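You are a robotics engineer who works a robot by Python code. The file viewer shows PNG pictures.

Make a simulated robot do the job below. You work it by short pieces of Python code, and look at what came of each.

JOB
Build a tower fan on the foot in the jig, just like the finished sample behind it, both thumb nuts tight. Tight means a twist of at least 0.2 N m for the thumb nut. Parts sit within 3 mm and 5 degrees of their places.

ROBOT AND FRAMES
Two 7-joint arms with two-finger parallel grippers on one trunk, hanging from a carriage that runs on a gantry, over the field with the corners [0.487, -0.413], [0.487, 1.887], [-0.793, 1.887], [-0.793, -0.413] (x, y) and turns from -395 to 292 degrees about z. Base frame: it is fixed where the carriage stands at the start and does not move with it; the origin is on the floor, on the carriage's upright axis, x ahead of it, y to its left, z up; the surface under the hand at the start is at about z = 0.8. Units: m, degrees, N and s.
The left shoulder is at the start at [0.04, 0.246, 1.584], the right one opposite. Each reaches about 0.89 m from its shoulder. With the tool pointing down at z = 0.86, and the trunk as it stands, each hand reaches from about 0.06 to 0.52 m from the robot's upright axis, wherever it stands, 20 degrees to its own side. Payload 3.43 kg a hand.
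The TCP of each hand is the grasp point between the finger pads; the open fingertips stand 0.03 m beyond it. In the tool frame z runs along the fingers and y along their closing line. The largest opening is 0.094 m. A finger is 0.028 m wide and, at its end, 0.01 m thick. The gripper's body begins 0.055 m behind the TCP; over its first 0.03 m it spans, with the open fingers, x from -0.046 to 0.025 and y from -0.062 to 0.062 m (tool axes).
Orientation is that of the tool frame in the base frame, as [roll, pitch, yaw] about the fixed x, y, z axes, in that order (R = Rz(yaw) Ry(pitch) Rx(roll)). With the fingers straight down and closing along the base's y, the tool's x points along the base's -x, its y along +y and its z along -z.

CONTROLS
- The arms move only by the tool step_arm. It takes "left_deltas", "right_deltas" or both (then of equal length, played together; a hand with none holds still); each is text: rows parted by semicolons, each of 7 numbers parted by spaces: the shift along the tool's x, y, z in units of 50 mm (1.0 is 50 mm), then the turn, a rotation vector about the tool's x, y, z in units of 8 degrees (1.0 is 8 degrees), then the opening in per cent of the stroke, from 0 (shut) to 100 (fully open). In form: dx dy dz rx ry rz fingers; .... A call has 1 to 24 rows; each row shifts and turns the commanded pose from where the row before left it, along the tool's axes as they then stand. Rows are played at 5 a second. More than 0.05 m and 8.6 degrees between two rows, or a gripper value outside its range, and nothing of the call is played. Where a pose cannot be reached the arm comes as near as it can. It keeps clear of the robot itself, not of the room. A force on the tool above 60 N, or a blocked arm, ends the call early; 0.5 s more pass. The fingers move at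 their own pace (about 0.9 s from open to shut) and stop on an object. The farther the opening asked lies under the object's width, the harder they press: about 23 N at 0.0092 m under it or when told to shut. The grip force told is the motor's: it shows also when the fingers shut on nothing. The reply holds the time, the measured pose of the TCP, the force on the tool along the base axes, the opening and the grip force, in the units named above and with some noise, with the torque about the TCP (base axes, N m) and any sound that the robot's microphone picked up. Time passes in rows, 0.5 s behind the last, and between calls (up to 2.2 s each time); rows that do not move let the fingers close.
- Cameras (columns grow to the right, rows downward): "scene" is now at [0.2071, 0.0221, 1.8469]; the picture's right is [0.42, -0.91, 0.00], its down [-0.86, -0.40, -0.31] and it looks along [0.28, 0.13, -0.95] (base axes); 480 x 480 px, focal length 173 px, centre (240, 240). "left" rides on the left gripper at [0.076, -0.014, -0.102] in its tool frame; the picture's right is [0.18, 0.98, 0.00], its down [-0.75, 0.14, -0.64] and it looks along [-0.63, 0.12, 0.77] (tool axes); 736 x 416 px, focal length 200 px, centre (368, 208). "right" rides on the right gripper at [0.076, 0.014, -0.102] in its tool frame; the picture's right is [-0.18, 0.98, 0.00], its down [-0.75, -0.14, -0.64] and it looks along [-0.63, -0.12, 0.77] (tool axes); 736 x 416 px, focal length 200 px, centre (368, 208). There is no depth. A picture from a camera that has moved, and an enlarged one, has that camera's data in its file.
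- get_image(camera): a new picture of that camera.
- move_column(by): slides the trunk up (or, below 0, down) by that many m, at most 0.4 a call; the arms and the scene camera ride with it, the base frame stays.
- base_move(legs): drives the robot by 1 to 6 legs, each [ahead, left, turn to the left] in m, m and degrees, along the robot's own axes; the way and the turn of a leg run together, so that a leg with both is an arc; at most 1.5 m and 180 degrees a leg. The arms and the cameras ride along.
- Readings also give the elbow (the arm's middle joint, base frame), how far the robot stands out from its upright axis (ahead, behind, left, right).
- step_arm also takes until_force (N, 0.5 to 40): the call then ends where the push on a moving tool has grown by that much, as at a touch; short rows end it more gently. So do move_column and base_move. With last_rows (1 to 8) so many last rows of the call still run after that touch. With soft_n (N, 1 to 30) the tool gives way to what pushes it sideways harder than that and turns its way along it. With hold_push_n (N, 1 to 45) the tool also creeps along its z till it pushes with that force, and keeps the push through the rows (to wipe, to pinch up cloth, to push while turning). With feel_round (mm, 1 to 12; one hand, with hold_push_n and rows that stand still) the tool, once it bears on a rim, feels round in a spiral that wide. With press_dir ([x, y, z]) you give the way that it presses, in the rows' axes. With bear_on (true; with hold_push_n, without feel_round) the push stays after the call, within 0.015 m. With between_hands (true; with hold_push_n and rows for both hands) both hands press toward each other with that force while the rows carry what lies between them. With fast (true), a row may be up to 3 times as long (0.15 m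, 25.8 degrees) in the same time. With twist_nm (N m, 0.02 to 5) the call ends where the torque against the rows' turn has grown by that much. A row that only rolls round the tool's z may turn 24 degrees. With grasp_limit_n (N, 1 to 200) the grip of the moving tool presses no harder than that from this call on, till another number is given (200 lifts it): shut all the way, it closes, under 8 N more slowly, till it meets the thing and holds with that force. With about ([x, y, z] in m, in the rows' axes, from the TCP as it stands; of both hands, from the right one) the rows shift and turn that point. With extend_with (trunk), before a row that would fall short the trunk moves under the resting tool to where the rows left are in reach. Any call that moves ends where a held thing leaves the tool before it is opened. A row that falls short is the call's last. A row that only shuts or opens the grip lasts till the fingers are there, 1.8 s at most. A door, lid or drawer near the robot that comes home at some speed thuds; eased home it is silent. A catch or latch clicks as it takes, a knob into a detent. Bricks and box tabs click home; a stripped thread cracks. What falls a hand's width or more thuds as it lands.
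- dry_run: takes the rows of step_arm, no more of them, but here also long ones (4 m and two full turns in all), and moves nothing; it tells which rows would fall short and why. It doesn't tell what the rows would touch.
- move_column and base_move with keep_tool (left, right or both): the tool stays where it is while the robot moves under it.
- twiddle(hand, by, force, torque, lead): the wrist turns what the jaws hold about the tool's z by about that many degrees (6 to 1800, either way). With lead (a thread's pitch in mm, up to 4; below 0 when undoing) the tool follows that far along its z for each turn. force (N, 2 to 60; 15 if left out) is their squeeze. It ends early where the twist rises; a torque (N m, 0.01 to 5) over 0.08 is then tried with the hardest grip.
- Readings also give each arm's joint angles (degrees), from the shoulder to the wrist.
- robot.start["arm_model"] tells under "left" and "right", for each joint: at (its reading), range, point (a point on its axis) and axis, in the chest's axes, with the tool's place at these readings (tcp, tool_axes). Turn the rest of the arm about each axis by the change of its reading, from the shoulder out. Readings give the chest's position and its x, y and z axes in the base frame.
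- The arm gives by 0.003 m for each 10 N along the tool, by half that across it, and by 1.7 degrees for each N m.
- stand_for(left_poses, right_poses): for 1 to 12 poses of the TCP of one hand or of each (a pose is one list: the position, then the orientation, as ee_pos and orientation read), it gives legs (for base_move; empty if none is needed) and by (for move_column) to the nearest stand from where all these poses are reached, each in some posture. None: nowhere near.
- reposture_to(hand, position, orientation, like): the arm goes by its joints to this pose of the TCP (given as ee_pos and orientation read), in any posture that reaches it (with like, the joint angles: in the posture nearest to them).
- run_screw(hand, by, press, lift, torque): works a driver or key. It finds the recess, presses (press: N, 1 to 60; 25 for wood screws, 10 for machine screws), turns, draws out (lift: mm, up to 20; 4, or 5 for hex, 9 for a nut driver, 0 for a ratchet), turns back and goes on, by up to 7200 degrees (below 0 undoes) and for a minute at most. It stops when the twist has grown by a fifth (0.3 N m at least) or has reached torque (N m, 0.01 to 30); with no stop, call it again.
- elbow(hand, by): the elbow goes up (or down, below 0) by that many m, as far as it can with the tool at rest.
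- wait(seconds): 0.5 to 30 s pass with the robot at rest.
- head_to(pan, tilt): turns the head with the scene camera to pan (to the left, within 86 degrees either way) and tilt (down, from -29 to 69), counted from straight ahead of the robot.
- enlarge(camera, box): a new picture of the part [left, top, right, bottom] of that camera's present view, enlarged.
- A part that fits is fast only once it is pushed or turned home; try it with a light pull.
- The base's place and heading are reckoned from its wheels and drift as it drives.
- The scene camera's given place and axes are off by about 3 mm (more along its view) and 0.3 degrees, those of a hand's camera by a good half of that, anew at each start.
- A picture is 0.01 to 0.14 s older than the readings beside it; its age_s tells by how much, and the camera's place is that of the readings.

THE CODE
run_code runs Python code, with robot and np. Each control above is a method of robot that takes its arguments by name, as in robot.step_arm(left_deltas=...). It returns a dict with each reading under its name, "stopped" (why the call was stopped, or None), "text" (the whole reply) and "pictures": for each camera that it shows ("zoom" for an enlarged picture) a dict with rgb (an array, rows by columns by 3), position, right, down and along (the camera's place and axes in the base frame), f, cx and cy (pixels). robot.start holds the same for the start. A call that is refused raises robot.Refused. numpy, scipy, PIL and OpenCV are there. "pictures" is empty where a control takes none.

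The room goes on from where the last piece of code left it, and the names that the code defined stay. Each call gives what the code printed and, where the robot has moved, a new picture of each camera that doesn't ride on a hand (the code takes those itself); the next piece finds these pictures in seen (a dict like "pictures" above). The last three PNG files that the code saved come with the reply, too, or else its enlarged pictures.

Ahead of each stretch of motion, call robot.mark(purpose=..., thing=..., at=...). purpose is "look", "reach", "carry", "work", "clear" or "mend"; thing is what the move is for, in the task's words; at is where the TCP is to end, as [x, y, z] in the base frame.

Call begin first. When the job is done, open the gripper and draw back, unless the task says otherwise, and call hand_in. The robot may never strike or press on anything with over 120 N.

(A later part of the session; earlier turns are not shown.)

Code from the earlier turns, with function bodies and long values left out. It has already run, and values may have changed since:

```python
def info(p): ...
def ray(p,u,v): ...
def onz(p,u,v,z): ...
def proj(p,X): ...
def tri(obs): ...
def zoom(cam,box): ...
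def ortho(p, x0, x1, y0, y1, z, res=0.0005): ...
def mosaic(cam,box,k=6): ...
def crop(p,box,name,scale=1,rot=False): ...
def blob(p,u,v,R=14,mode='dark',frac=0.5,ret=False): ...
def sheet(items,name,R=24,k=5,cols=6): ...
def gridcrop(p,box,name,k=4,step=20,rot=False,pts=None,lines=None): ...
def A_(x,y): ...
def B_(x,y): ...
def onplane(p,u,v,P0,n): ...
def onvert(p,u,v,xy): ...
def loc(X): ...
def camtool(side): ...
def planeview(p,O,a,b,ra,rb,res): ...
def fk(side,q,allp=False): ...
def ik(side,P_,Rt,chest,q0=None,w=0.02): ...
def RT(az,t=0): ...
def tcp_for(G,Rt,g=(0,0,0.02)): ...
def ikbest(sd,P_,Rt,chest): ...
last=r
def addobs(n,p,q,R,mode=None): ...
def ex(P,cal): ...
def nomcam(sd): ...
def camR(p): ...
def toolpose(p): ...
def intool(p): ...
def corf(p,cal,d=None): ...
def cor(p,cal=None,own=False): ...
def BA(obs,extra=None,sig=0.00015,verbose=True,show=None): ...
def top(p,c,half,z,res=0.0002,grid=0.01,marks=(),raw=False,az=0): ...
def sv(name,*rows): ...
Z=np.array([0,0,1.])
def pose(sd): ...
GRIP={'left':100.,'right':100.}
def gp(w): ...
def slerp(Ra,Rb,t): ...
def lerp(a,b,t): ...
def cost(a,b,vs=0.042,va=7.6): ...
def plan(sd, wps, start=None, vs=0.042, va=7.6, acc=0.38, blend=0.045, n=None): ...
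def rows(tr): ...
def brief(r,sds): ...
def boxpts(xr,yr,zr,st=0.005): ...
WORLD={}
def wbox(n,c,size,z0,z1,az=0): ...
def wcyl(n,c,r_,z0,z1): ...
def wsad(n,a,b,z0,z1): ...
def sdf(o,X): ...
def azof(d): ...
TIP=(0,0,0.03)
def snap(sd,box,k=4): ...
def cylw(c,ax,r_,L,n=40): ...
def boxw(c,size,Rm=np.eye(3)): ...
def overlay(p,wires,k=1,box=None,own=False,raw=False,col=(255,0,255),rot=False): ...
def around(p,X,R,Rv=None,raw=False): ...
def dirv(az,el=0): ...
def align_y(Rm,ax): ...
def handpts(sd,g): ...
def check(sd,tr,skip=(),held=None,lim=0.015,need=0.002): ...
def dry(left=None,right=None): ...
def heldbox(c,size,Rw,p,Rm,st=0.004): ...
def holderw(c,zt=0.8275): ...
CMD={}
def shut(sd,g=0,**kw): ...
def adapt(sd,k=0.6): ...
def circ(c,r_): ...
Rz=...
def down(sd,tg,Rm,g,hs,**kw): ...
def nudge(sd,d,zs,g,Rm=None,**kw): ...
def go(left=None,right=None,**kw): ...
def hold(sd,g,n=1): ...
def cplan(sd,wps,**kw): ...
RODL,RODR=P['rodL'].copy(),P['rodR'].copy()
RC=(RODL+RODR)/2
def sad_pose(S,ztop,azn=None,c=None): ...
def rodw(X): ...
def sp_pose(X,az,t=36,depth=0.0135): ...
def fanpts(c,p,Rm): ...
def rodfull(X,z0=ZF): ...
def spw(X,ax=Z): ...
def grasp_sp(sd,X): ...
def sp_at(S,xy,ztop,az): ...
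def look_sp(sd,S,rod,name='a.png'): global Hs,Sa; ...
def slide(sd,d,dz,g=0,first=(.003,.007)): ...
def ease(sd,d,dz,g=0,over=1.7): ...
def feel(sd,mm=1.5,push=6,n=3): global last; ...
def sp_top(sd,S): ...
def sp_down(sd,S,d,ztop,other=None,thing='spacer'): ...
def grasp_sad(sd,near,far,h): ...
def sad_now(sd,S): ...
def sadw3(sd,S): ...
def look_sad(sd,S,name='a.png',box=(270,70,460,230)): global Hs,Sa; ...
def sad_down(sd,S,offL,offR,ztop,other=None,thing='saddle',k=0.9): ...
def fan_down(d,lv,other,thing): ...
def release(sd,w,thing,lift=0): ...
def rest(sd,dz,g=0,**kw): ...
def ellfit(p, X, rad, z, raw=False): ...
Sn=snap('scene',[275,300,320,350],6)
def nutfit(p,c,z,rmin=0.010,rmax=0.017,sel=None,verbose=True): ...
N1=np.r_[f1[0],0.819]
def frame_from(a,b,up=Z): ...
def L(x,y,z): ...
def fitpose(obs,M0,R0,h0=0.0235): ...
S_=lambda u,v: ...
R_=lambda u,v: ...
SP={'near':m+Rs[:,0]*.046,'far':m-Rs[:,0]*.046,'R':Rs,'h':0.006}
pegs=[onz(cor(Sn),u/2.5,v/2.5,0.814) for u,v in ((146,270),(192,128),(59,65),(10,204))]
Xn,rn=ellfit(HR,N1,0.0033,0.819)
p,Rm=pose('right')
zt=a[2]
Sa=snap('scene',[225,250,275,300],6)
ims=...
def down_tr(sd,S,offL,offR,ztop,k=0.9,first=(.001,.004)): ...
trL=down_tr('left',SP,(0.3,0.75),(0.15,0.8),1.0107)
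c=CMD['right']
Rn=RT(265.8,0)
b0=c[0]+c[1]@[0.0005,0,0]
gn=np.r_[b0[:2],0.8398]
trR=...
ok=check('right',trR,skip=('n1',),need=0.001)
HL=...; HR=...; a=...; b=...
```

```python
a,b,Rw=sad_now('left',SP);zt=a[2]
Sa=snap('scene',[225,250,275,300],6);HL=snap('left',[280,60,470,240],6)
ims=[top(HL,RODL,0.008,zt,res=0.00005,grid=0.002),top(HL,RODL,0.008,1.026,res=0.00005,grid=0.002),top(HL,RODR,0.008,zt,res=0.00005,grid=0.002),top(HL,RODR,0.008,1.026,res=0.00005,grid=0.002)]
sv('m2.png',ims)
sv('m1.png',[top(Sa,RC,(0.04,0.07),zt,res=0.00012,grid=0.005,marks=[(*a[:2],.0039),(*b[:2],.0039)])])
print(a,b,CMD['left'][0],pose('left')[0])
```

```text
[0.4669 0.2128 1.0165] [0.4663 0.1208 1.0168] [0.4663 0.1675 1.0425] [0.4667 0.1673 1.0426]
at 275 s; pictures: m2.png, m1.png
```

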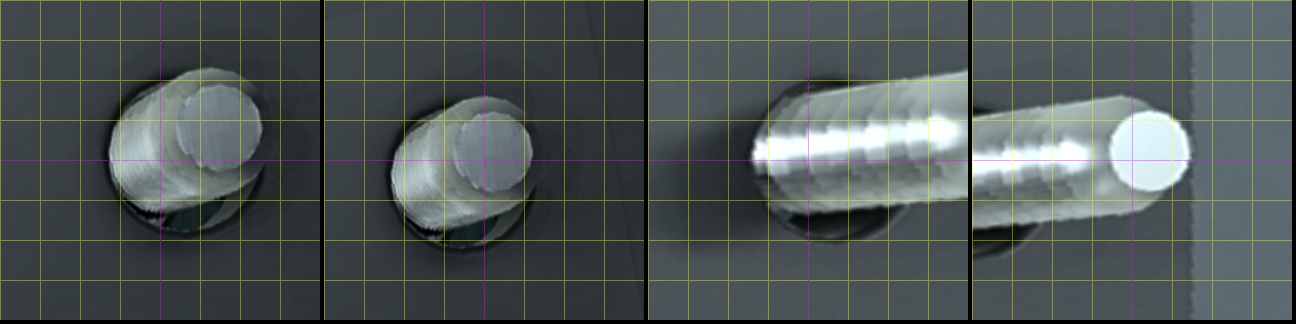

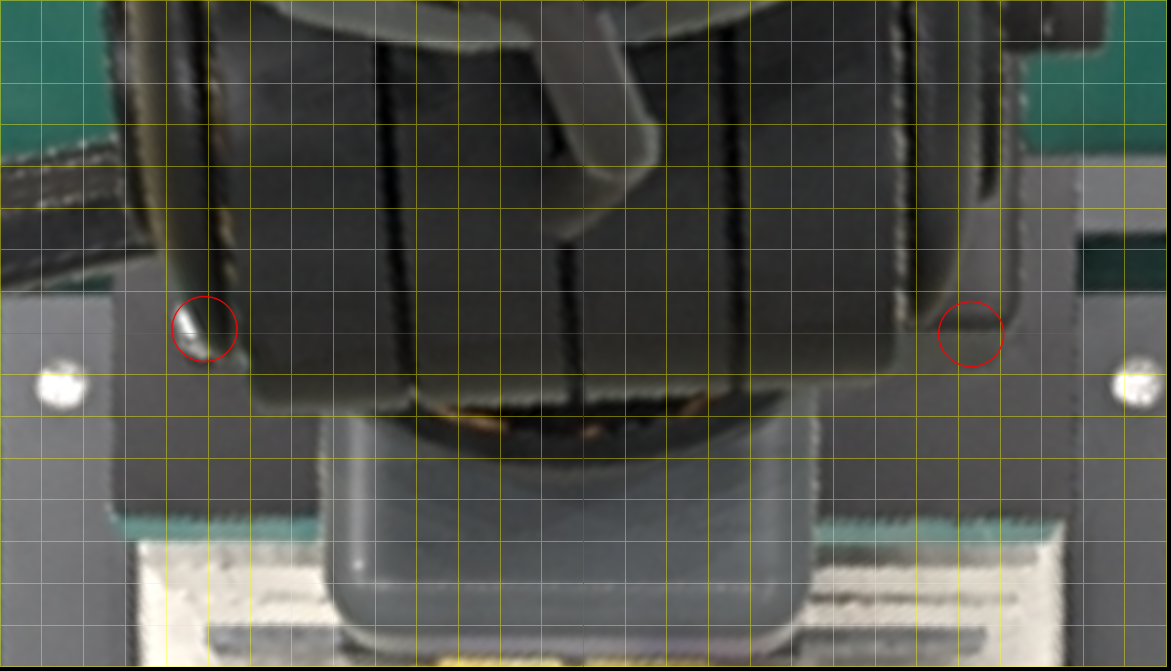

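```python
c=CMD['left'];p,_=pose('left');b0=np.r_[c[0][:2]+[0.0002,0.0009],p[2]]
trL=[c]+[(b0+[0,0,-h],c[1],0) for h in (-0.0015,0.001,0.0045,0.008)]
HR=snap('right',[320,120,430,230],6);pr,Rm=pose('right');Xn,rn=ellfit(HR,N1,0.0033,0.819);d=Rm.T@(Xn-pr);print(d)
c=CMD['right'];gn=np.r_[(c[0]+0.7*Rm@[d[0],d[1],0])[:2],0.8398]
trR=[c,(gn+[0,0,0.002],Rn,gp(0.034)),(gn,Rn,gp(0.034))]
robot.mark(purpose='carry',thing='black panel down the rods',at=trL[-1][0].round(3).tolist())
r=go(left=trL,right=trR,until_force=3.5)
a,b,Rw=sad_now('left',SP);print(a,b)
HL=snap('left',[280,60,470,240],5);HR=snap('right',[320,120,430,230],6)
pr,Rm=pose('right');Xn,rn=ellfit(HR,N1,0.0033,0.819);print(Rm.T@(Xn-pr))
sv('m1.png',[overlay(HL,sadw3('left',SP)+rodw(RODL)+rodw(RODR)),overlay(HR,cylw(N1-[0,0,0.005],Z,0.0133,0.01)+circ(N1,0.003))])
```

```text
[-0.0004  0.0006  0.0254]
left t 276.5 F [-0.4, -0.4, -0.1] M [0.02, 0.0, 0.01] open 0.0429 grip 23.1 q [69.9, 14.2, -111.1, 102.2, -68.2, -24.2, 86.5] chest z 1.5375
right t 276.5 F [0.7, 1.0, 1.0] M [-0.04, 0.0, -0.01] open 0.0345 grip 0.1 q [47.4, 37.6, -123.9, 87.4, -26.0, -30.0, 46.6] chest z 1.5375
  >> left joints allow a turn about the tool's z of: [280.0, -90.0]
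  >> right joints allow a turn about the tool's z of: [280.0, -230.0]
  >> stopped in row 4 (left hand): the force on the tool changed by as much as was asked; the commanded pose now lies on the row's line, as far along as the tool got
  STOPPED stopped in row 4 (left hand): the force on the tool changed by as much as was asked; the commanded pose now lies on the row's line, as far along as the tool got
  at [0.4663 0.1673 1.0426] err mm [-0.2 -1.1  8. ] deg [-0.02  0.17 -0.32] rows 4
  at [ 0.3859 -0.1135  0.8395] err mm [ 0.3  0.1 -0.3] deg [ 0.17 -0.08 -0.22] rows 4
[0.4665 0.2127 1.0166] [0.4659 0.1207 1.0167]
[0.0006 0.     0.0204]
at 277 s; pictures: scene, m1.png
```

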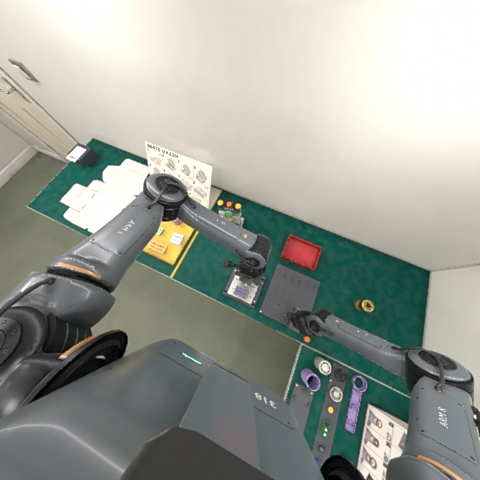

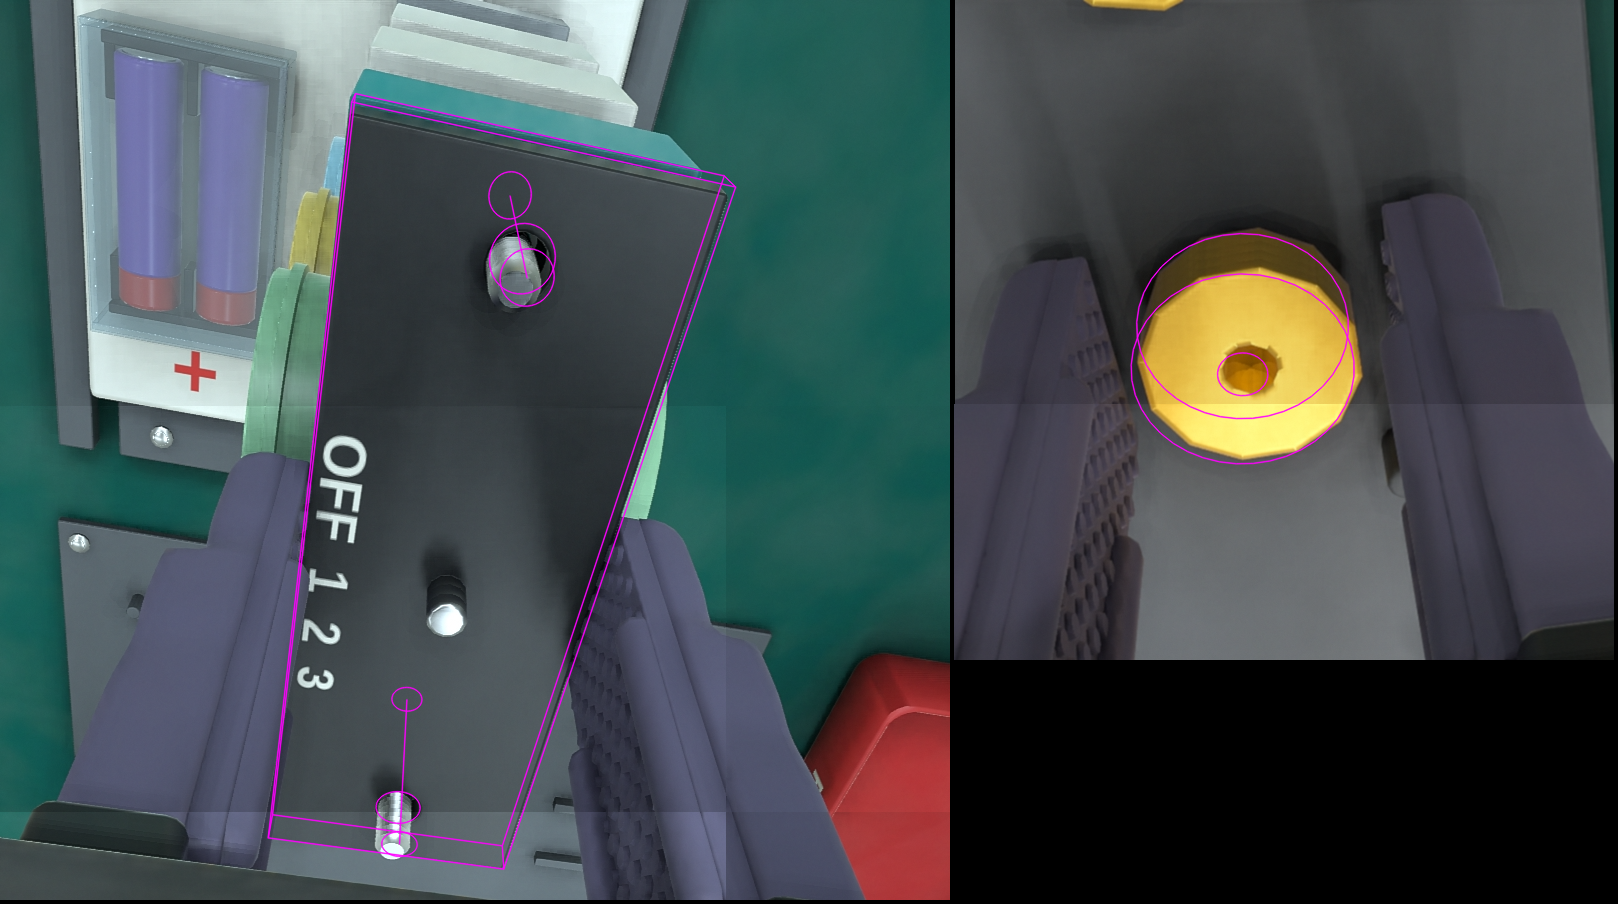

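```python
a,b,Rw=sad_now('left',SP);zt=a[2]
Sa=snap('scene',[225,250,275,300],6);HL=snap('left',[280,60,470,240],6)
ims=[top(HL,RODL,0.008,zt,res=0.00005,grid=0.002),top(HL,RODL,0.008,1.026,res=0.00005,grid=0.002),top(HL,RODR,0.008,zt,res=0.00005,grid=0.002),top(HL,RODR,0.008,1.026,res=0.00005,grid=0.002)]
sv('m2.png',ims)
sv('m1.png',[top(Sa,RC,(0.04,0.07),zt,res=0.00012,grid=0.005,marks=[(*a[:2],.0039),(*b[:2],.0039)])])
print(a,b,CMD['left'][0],pose('left')[0])
```

```text
[0.4665 0.2127 1.0166] [0.4659 0.1207 1.0167] [0.4663 0.1675 1.0425] [0.4663 0.1672 1.0426]
at 277 s; pictures: m2.png, m1.png
```

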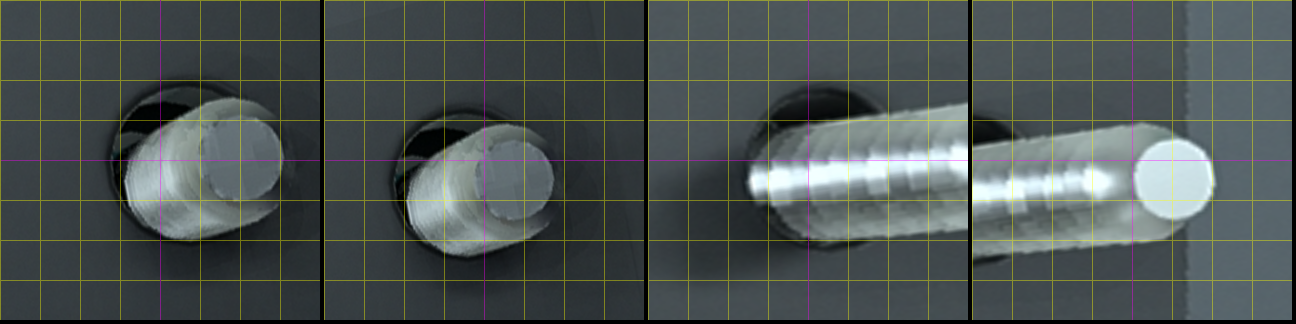

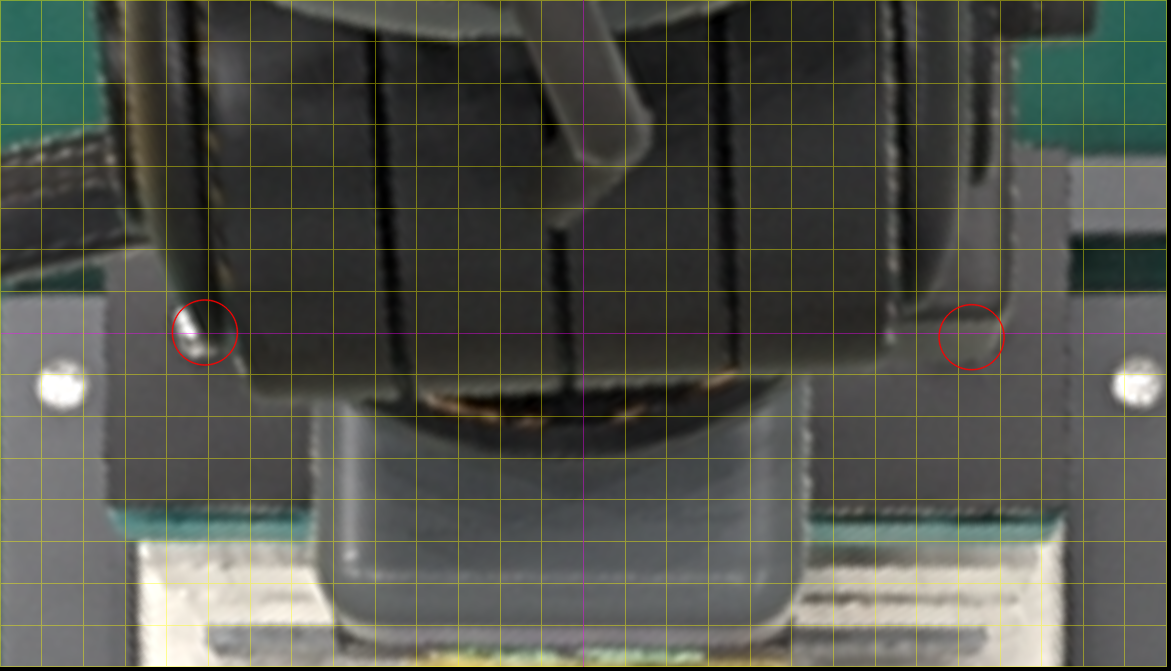

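```python
robot.mark(purpose='work',thing='seat the black panel over the rod shoulders',at=[0.466,0.168,1.037])
r=feel('left',1.5,4)
a,b,Rw=sad_now('left',SP);print(a,b)
HL=snap('left',[280,60,470,240],5)
sv('m1.png',[overlay(HL,sadw3('left',SP)+rodw(RODL)+rodw(RODR))])
```

```text
left t 280.6 F [-0.1, 1.4, 0.0] M [-0.06, 0.01, 0.02] open 0.0429 grip 22.7 q [69.2, 14.6, -111.3, 101.6, -67.3, -24.7, 85.5] chest z 1.5375
  >> left_mean force: [-0.39, 0.01, 2.75]
  >> right_mean force: [-0.04, 0.1, 0.11]
  >> left joints allow a turn about the tool's z of: [270.0, -90.0]
  >> the left tool went since the first touch: [-0.0001, 0.0012, -0.0056]
  >> stopped in row 3 (left hand): it sank and bears again, or is held from two sides; the commanded pose is now the measured one
  STOPPED stopped in row 3 (left hand): it sank and bears again, or is held from two sides; the commanded pose is now the measured one
  moved mm [ 0.6  1.9 -5.7] turn [-0.3  -0.04  0.08]
[0.467  0.2145 1.0107] [0.4666 0.1225 1.0112]
at 284 s; pictures: scene, m1.png
```

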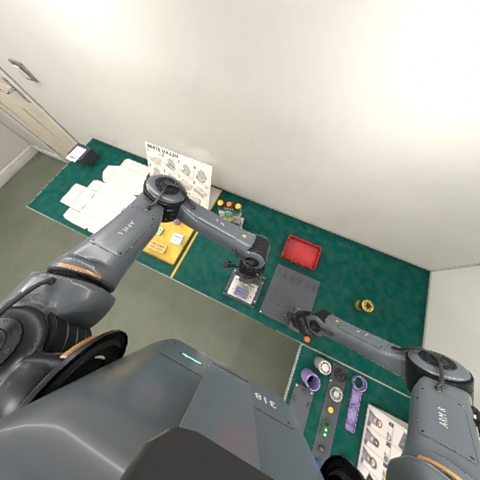

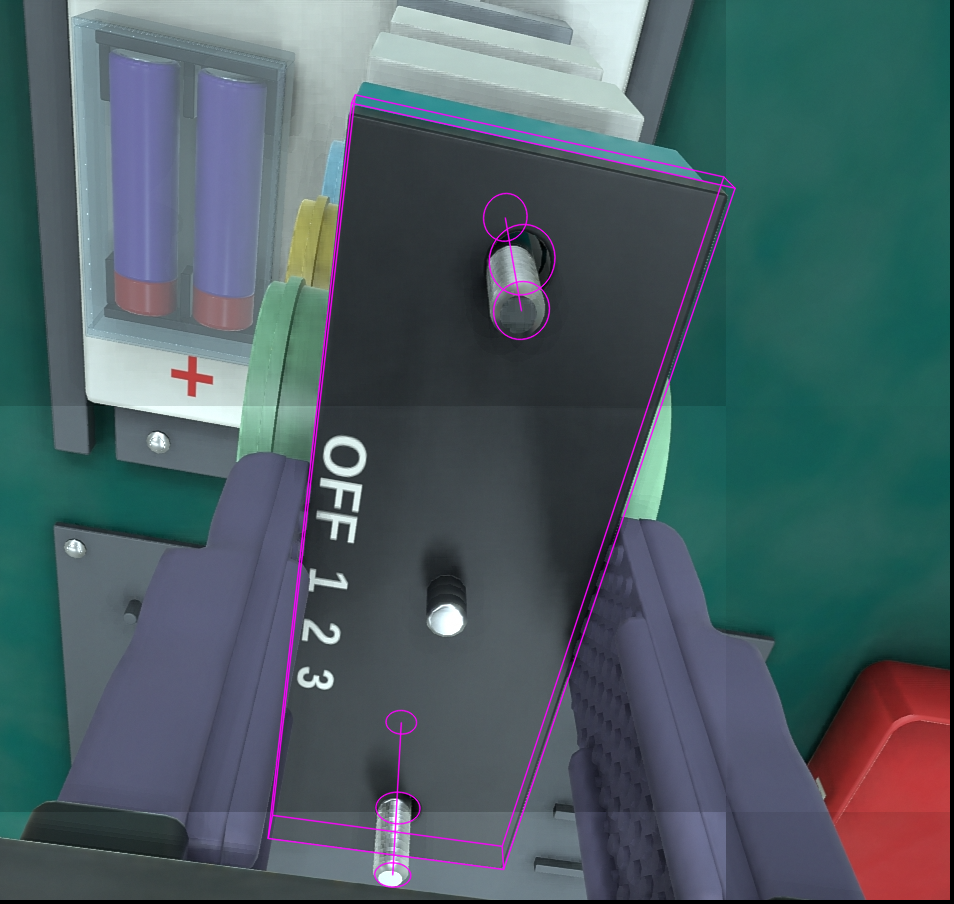

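```python
wbox('tower',RC,(.044,.116),0.8,1.011);wcyl('post',RC,0.003,1.0,1.019)
c=CMD['left'];cr=CMD['right']
trL=[c,(c[0]+[0,0,0.001],c[1],gp(0.06)),(c[0]+[0,0,0.001],c[1],gp(0.06))]
trR=[cr,(cr[0],cr[1],0),(cr[0],cr[1],0)]
robot.mark(purpose='clear',thing='black panel',at=c[0].round(3).tolist())
r=go(left=trL,right=trR)
HR=snap('right',[320,120,430,230],6)
pr,Rm=pose('right');Xn,rn=ellfit(HR,N1,0.0033,0.819);gN=Rm.T@(Xn-pr);print(gN)
sv('m1.png',[overlay(HR,cylw(N1-[0,0,0.005],Z,0.0133,0.01)+circ(N1,0.003))])
Rl=RT(109,62);Cc=np.array([0.36,0.47,1.05]);restL=Cc-Rl@np.array([0.076,-0.014,-0.102]);print(restL,restL+Rl@TIP)
pl=CMD['left'][0];pr=CMD['right'][0]
Rn2=RT(265.8,0);hvR=np.r_[RODR[:2],1.090]-np.r_[(Rn2@gN)[:2],0]
trL=cplan('left',[(pl+[0,0,0.05],CMD['left'][1],gp(0.062),0.025),(pl+[-0.02,0.11,0.06],RT(98,25),gp(0.07),0.05),(restL,Rl,gp(0.08))])
trR=cplan('right',[(pr+[0,0,0.12],Rn2,0,0.05),(hvR+[-0.01,-0.10,0.035],Rn2,0,0.05),(hvR+[0,0,0.025],Rn2,0,0.02),(hvR,Rn2,0)],n=18)
NP=np.vstack(cylw(np.array([0,0,0.025]),Z,0.0135,0.01)+cylw(np.array([0,0,0.033]),Z,0.006,0.005))
WORLD.pop('n1',None)
print(check('left',trL),check('right',trR,held=NP),dry(trL,trR))
```

```text
left t 284.7 F [0.5, 0.3, 0.5] M [0.02, -0.04, 0.0] open 0.0598 grip 0.1 q [69.3, 14.6, -111.3, 101.8, -67.4, -24.7, 85.6] chest z 1.5376
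right t 284.7 F [-0.2, 0.3, 0.7] M [-0.01, 0.02, -0.03] open 0.0258 grip 23.4 q [47.4, 37.6, -123.9, 87.3, -25.9, -30.0, 46.5] chest z 1.5376
  >> left joints allow a turn about the tool's z of: [270.0, -90.0]
  >> right joints allow a turn about the tool's z of: [280.0, -230.0]
  at [0.4664 0.1687 1.0361] err mm [-0.5 -0.4 -1.8] deg [ 0.02  0.07 -0.05] rows 2
  at [ 0.3858 -0.1135  0.8393] err mm [ 0.2  0.1 -0.5] deg [ 0.16 -0.09 -0.22] rows 2
[0.0006 0.0001 0.0203]
[0.4142 0.3557 1.0692] [0.4228 0.3306 1.0551]
left 12 rows; near: finger-tower 8mm@0, finger-fan0 15mm@0
right 18 rows; near: finger-plate 6mm@0, finger-peg0 9mm@0, finger-table 10mm@0, held-plate 11mm@1, held-peg0 15mm@1
every row is in reach
True True True
at 285 s; pictures: scene, m1.png
```

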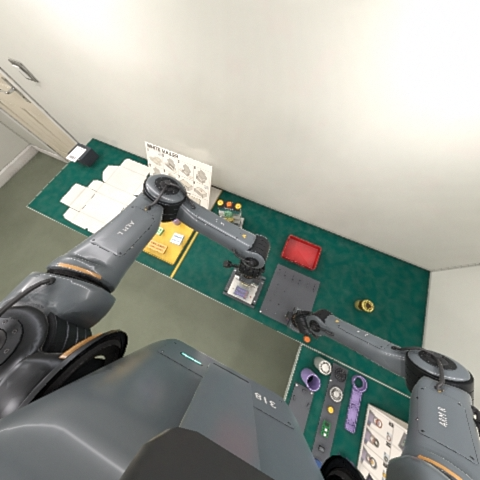

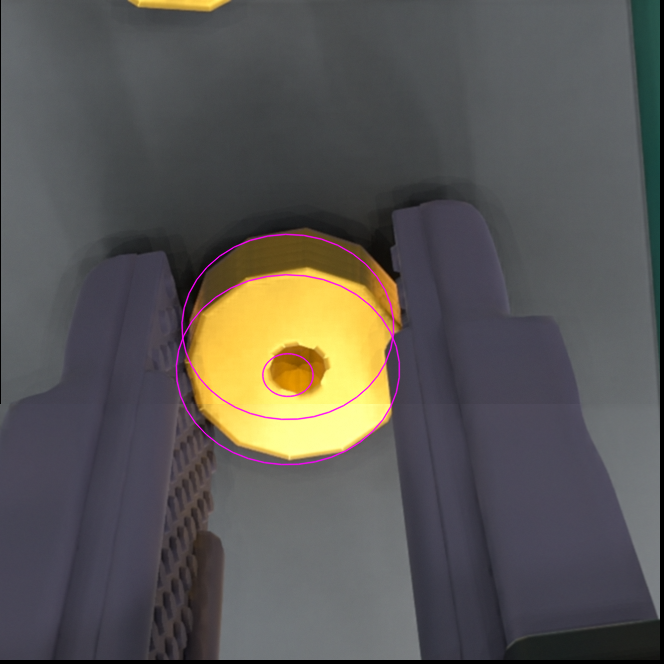

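```python
robot.mark(purpose='carry',thing='first thumb nut',at=hvR.round(3).tolist())
r=go(left=trL,right=trR)
def nutw(sd='right'):
    p,Rm=pose(sd);c=p+Rm@gN;return cylw(c+Rm[:,2]*0.005,Rm[:,2],0.0133,0.01)+cylw(c+Rm[:,2]*0.0125,Rm[:,2],0.006,0.005)+cylw(c,Rm[:,2],0.0033,0)[:1]
def view_nut(rod,name='m1.png'):
    global HR,HL
    HR=snap('right',[320,110,430,230],6)
    pl_=robot.get_image(camera='left')['pictures']['left'];pl_['cam']='left';u,v=proj(cor(pl_),np.array([[rod[0],rod[1],1.035]]))[0]
    HL=snap('left',[int(u)-45,int(v)-30,int(u)+45,int(v)+30],6)
    tip=circ(np.r_[rod[:2],1.026],0.002)
    sv(name,[overlay(HR,nutw()+tip),overlay(HL,nutw()+tip,k=2,rot=True)])
view_nut(RODR)
```

```text
left t 288.9 F [0.9, 0.4, 0.2] M [-0.01, 0.0, -0.01] open 0.0792 grip 0.0 q [43.3, 76.2, -113.6, 113.3, 11.3, 19.9, 33.7] chest z 1.537
right t 288.9 F [0.1, -0.5, -0.1] M [0.0, 0.01, -0.02] open 0.0258 grip 22.5 q [79.8, 8.6, -114.1, 106.5, -67.9, -16.9, 101.2] chest z 1.537
  >> left joints allow a turn about the tool's z of: [210.0, -140.0]
  >> right joints allow a turn about the tool's z of: [70.0, -290.0]
  at [0.4141 0.3569 1.0689] err mm [-0.1  1.2 -0.4] deg [ 0.31 -0.08  0.07] rows 18
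  at [0.4673 0.1211 1.0901] err mm [ 0.7 -0.8  0.1] deg [ 0.14 -0.12 -0.2 ] rows 18
at 289 s; pictures: scene, m1.png
```

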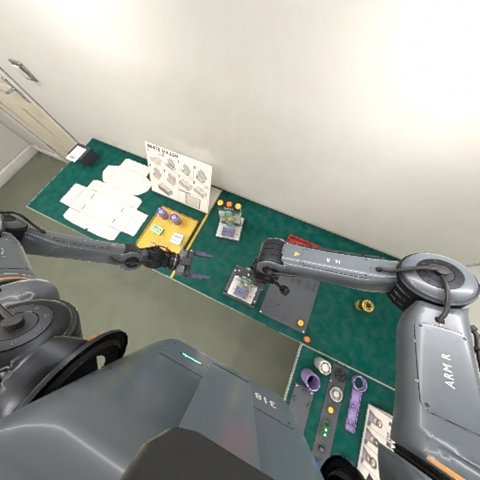

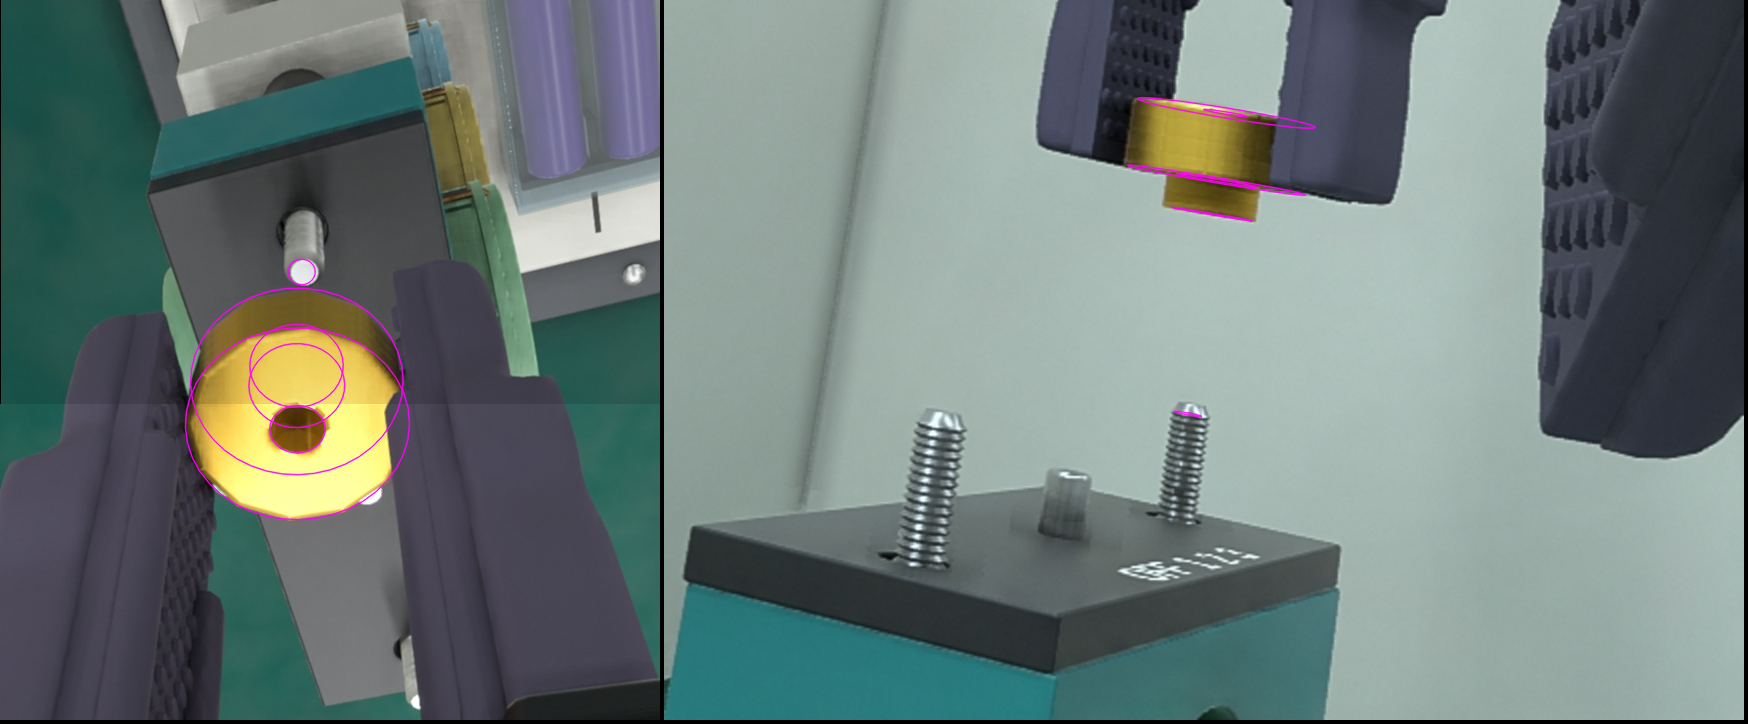

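```python
c=CMD['right'];p,_=pose('right');print(c[0],p)
b0=np.r_[c[0][:2]+[-0.0007,0.0005],p[2]]
tr=[c]+[(np.r_[b0[:2],z],Rn2,0) for z in (1.085,1.074,1.066,1.062,1.058,1.054,1.050)]
robot.mark(purpose='carry',thing='first thumb nut onto the right rod',at=[0.4664,0.1214,1.058])
r=go(right=tr,until_force=3)
view_nut(RODR)
```

```text
[0.4669 0.1217 1.09  ] [0.4673 0.1211 1.0901]
right t 290.9 F [-1.0, -0.5, -0.8] M [-0.05, 0.0, 0.01] open 0.0258 grip 22.9 q [76.8, 7.8, -116.0, 102.9, -65.5, -18.9, 98.4] chest z 1.537
  >> right joints allow a turn about the tool's z of: [80.0, -290.0]
  >> stopped in row 6 (right hand): the force on the tool changed by as much as was asked; the commanded pose now lies on the row's line, as far along as the tool got
  STOPPED stopped in row 6 (right hand): the force on the tool changed by as much as was asked; the commanded pose now lies on the row's line, as far along as the tool got
  at [0.4651 0.1222 1.0621] err mm [-1.1  0.  12.1] deg [ 0.05 -0.07 -0.11] rows 7
at 291 s; pictures: scene, m1.png
```

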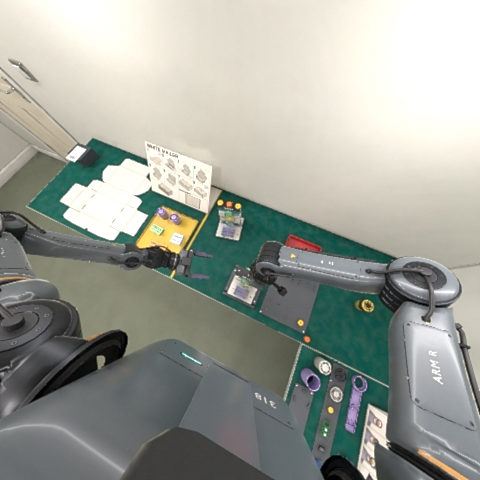

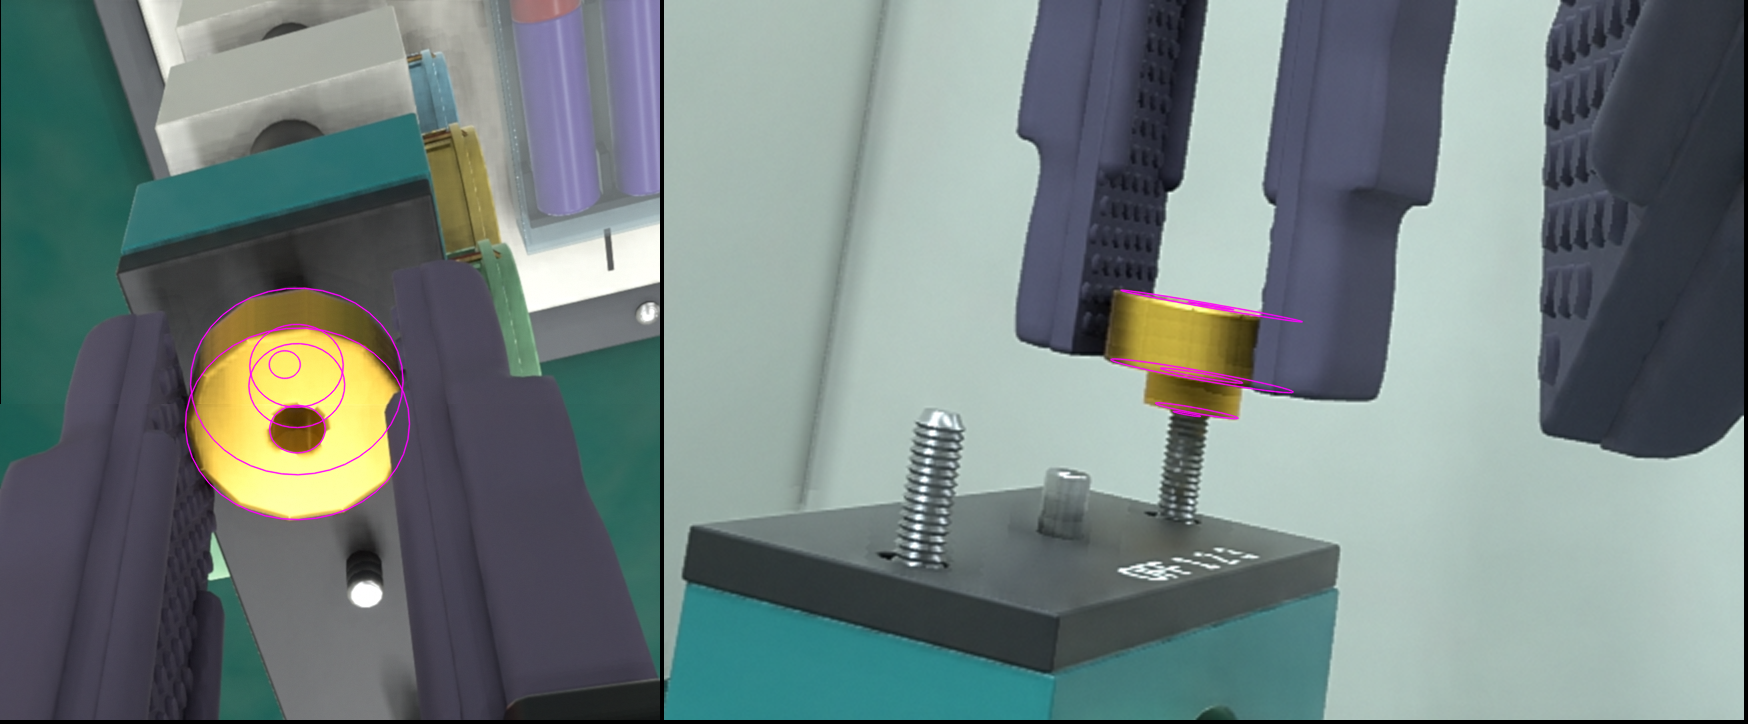

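```python
p,Rm=pose('right');pt=blob(HR,365,592,R=30,mode='bright');Xp=onz(cor(HR),*pt,1.019);print('post',Xp,'nut',p+Rm@gN,'axis',p)
c1=onz(cor(HR),120,272,1.011);c2=onz(cor(HR),436,207,1.011);print(c1,c2,(c1+c2)/2+[0,0.012,0])
Sa=snap('scene',[225,250,275,300],6)
sv('m2.png',[top(Sa,RC,(0.04,0.07),1.011,res=0.00012,grid=0.005)])
print(last['text'])
```

```text
post [0.4656 0.1679 1.019 ] nut [0.4649 0.1217 1.0417] axis [0.4651 0.1222 1.0621]
[0.4866 0.1101 1.011 ] [0.4435 0.1121 1.011 ] [0.465  0.1231 1.011 ]
time_s: 290.9
left_ee_pos: [0.4142, 0.3556, 1.0678]
left_orientation: [179.8, 61.7, 108.7]
left_ft_force: [-0.3, -0.2, 0.9]
left_moment: [-0.05, 0.0, -0.04]
left_opening: 0.0792
left_grasp_force: 0.1
left_joint angles: [43.3, 76.2, -113.6, 113.3, 11.3, 19.9, 33.7]
left_elbow: [0.25, 0.6966, 1.4482]
right_ee_pos: [0.4646, 0.1216, 1.06]
right_orientation: [-179.9, 0.1, -94.3]
right_ft_force: [-1.0, -0.5, -0.8]
right_moment: [-0.05, 0.0, 0.01]
right_opening: 0.0258
right_grasp_force: 22.9
right_joint angles: [76.8, 7.8, -116.0, 102.9, -65.5, -18.9, 98.4]
right_elbow: [0.5186, -0.1335, 1.4458]
right joints allow a turn about the tool's z of: [80.0, -290.0]
trunk travel left (down, up): [-0.69, 0.091]
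robot x, y, heading: [0.1509, 0.1302, -0.0]
stands out: [0.437, 0.094, 0.642, 0.333]
chest position: [0.1484, 0.1325, 1.537]
chest axes: [[1.0, 0.0001, 0.0], [-0.0001, 1.0, -0.0001], [0.0, 0.0001, 1.0]]
head pan, tilt: [25.1, 71.7]
stopped in row 6 (right hand): the force on the tool changed by as much as was asked; the commanded pose now lies on the row's line, as far along as the tool got
at 291 s; pictures: m2.png
```

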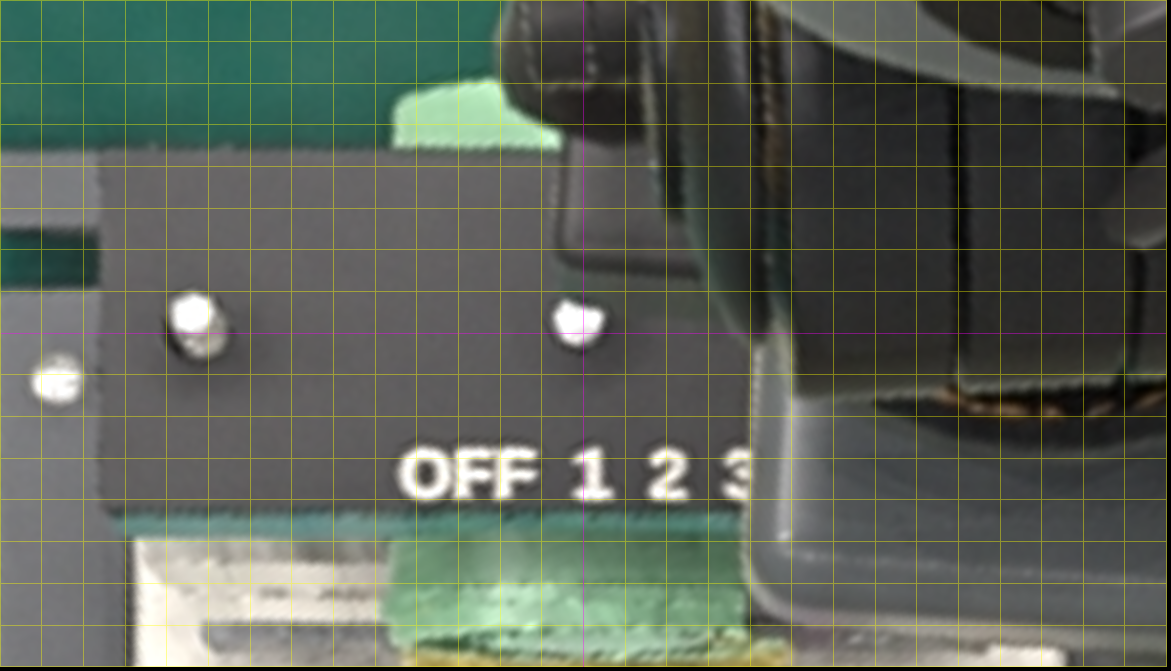

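```python
def sync(sd):
    p,Rm=pose(sd);CMD[sd]=(p,Rm,GRIP[sd]);return p,Rm
robot.mark(purpose='work',thing='start the first thumb nut on the right rod',at=[0.4664,0.1214,1.060])
r=robot.step_arm(right_deltas='0 0 0 0 0 0 0; 0 0 0 0 0 0 0; 0 0 0 0 0 2 0; 0 0 0 0 0 2.75 0; 0 0 0 0 0 2.75 0',hold_push_n=4,twist_nm=0.12);last=r
brief(r,['right']);print(sync('right')[0])
view_nut(RODR)
```

```text
right t 292.5 F [-0.6, -0.3, -0.4] M [0.04, 0.02, -0.01] open 0.0258 grip 23.4 q [67.9, 11.1, -106.4, 100.5, -73.6, -25.0, 153.4] chest z 1.537
  >> right joints allow a turn about the tool's z of: [20.0, -350.0]
[0.4665 0.1213 1.0551]
at 293 s; pictures: scene, m1.png
```

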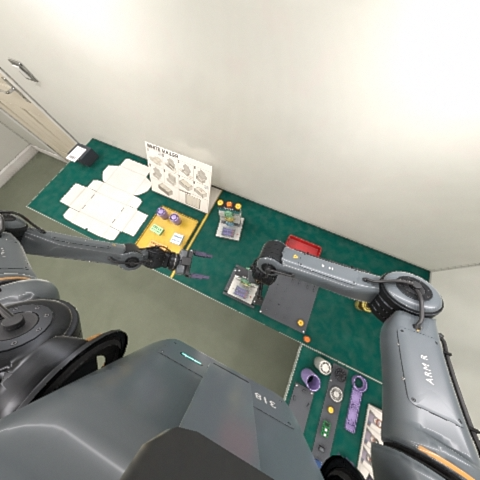

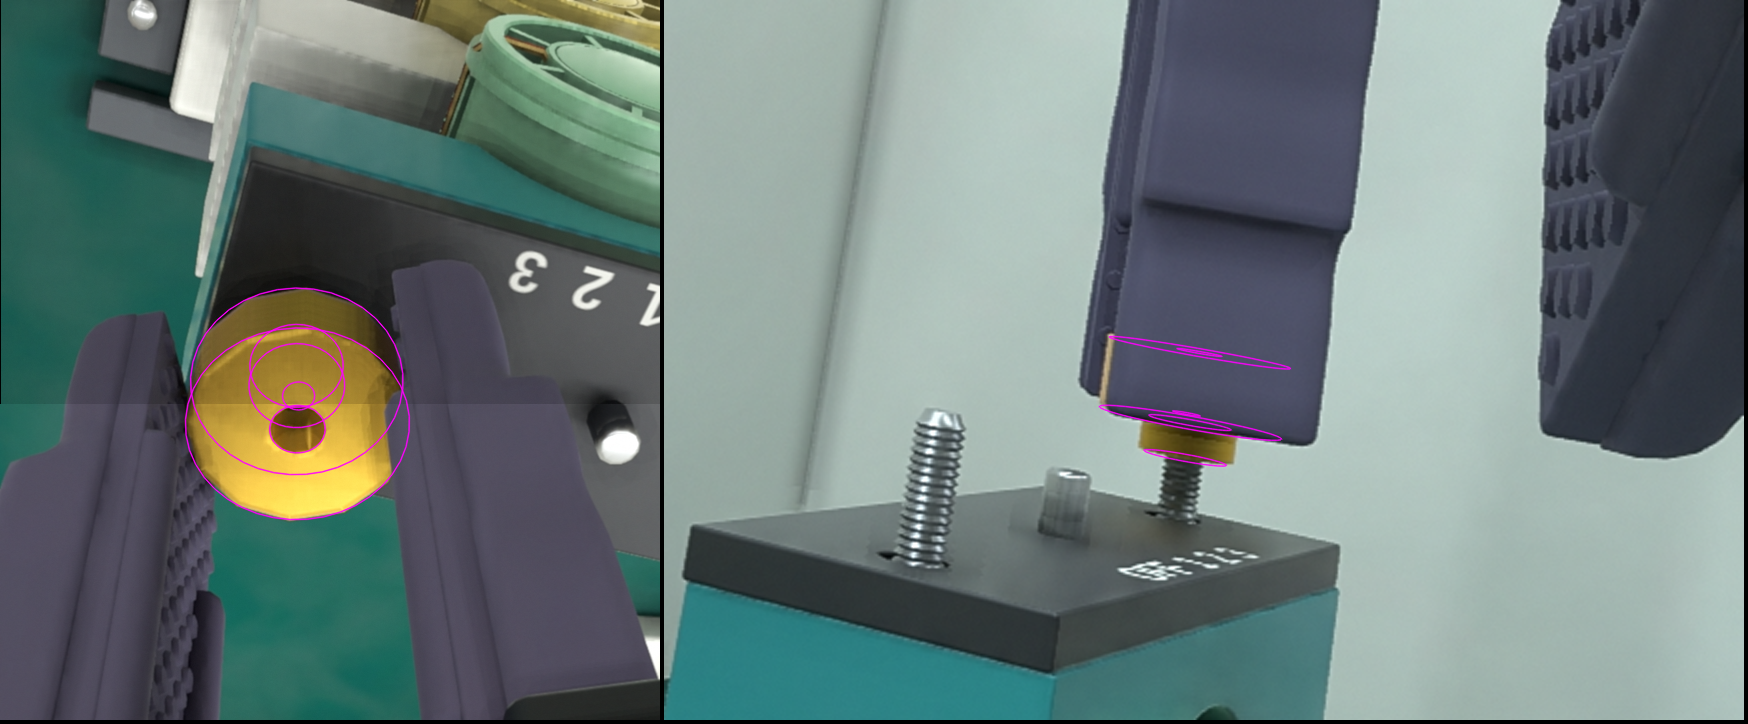

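```python
robot.mark(purpose='carry',thing='first thumb nut down to its thread',at=[0.4664,0.1214,1.048])
r=robot.step_arm(right_deltas='; '.join(['0 0 0.05 0 0 0 0']*4),until_force=4);last=r
brief(r,['right']);print(sync('right')[0])
view_nut(RODR)
```

```text
right t 294.6 F [-0.2, -0.3, -0.2] M [0.0, 0.03, -0.01] open 0.0258 grip 23.0 q [67.4, 11.1, -106.8, 99.7, -72.8, -25.4, 152.3] chest z 1.537
  >> right joints allow a turn about the tool's z of: [20.0, -340.0]
  >> stopped in row 4 (right hand): the force on the tool changed by as much as was asked; the commanded pose now lies on the row's line, as far along as the tool got
  STOPPED stopped in row 4 (right hand): the force on the tool changed by as much as was asked; the commanded pose now lies on the row's line, as far along as the tool got
[0.466  0.1206 1.0495]
at 296 s; pictures: scene, m1.png
```

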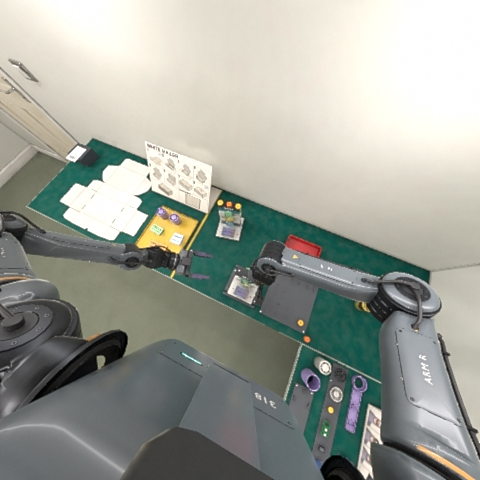

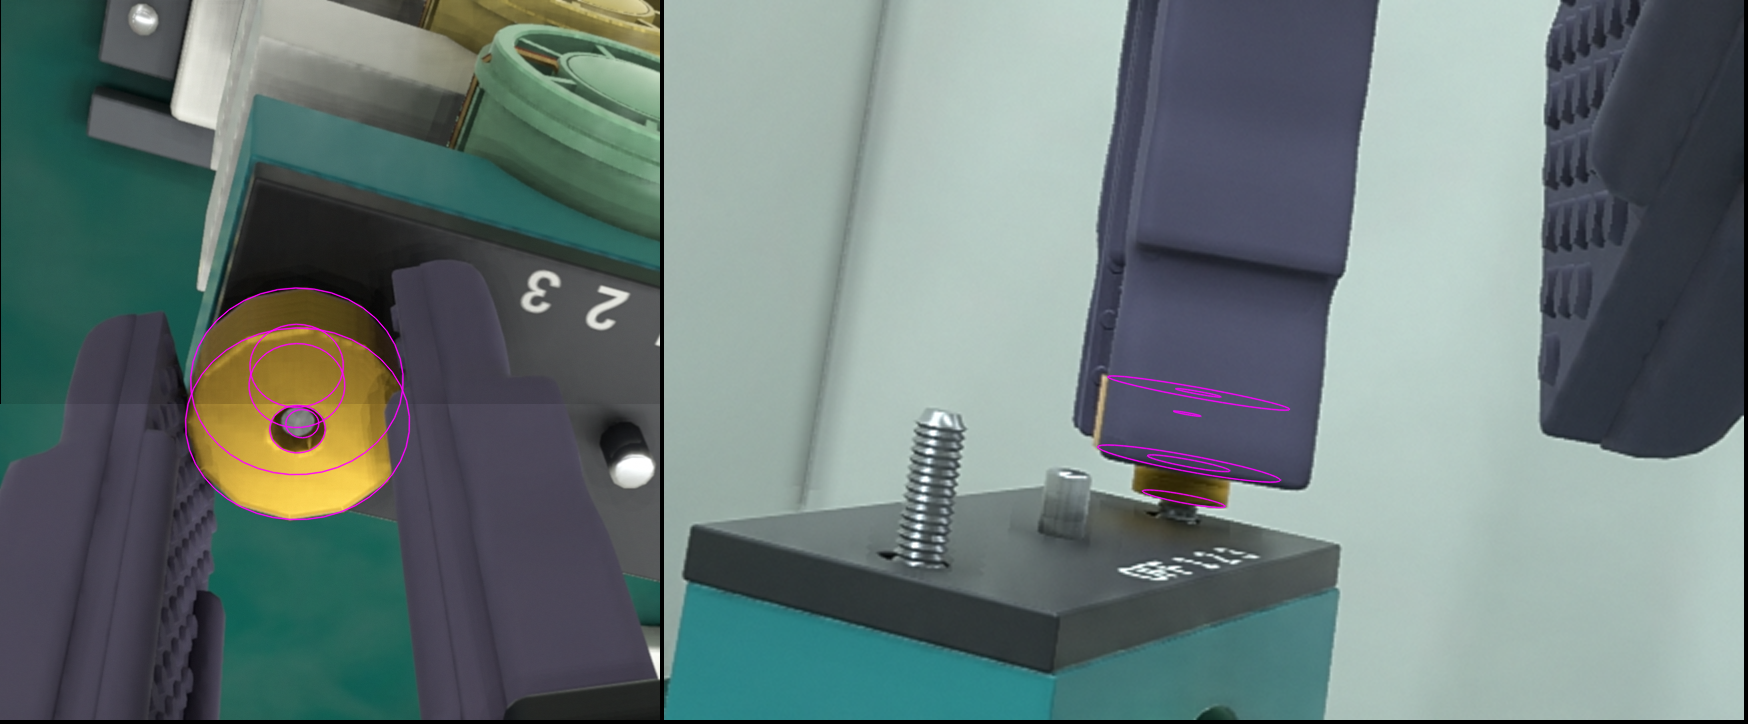

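```python
robot.mark(purpose='work',thing='tighten the right thumb nut',at=[0.4664,0.1214,1.047])
r=robot.twiddle(hand='right',by=1440,force=15,torque=0.3,lead=1.0);last=r
brief(r,['right']);GRIP['right']=gp(r['right_opening']);print(sync('right')[0],r['right_orientation'])
view_nut(RODR)
```

```text
right t 362.0 F [-0.5, -0.4, -0.4] M [0.02, 0.03, -0.04] open 0.0416 grip 0.1 q [55.4, 12.9, -92.5, 96.6, -83.8, -34.4, 147.0] chest z 1.5372
  >> left_mean force: [0.05, -0.14, -0.01]
  >> right_mean force: [-0.24, 0.21, 0.23]
  >> fingers rolled: 1080.0
  >> strokes: 7
[0.4651 0.1216 1.0464] [-179.6, -0.6, -154.3]
at 362 s; pictures: scene, m1.png
```

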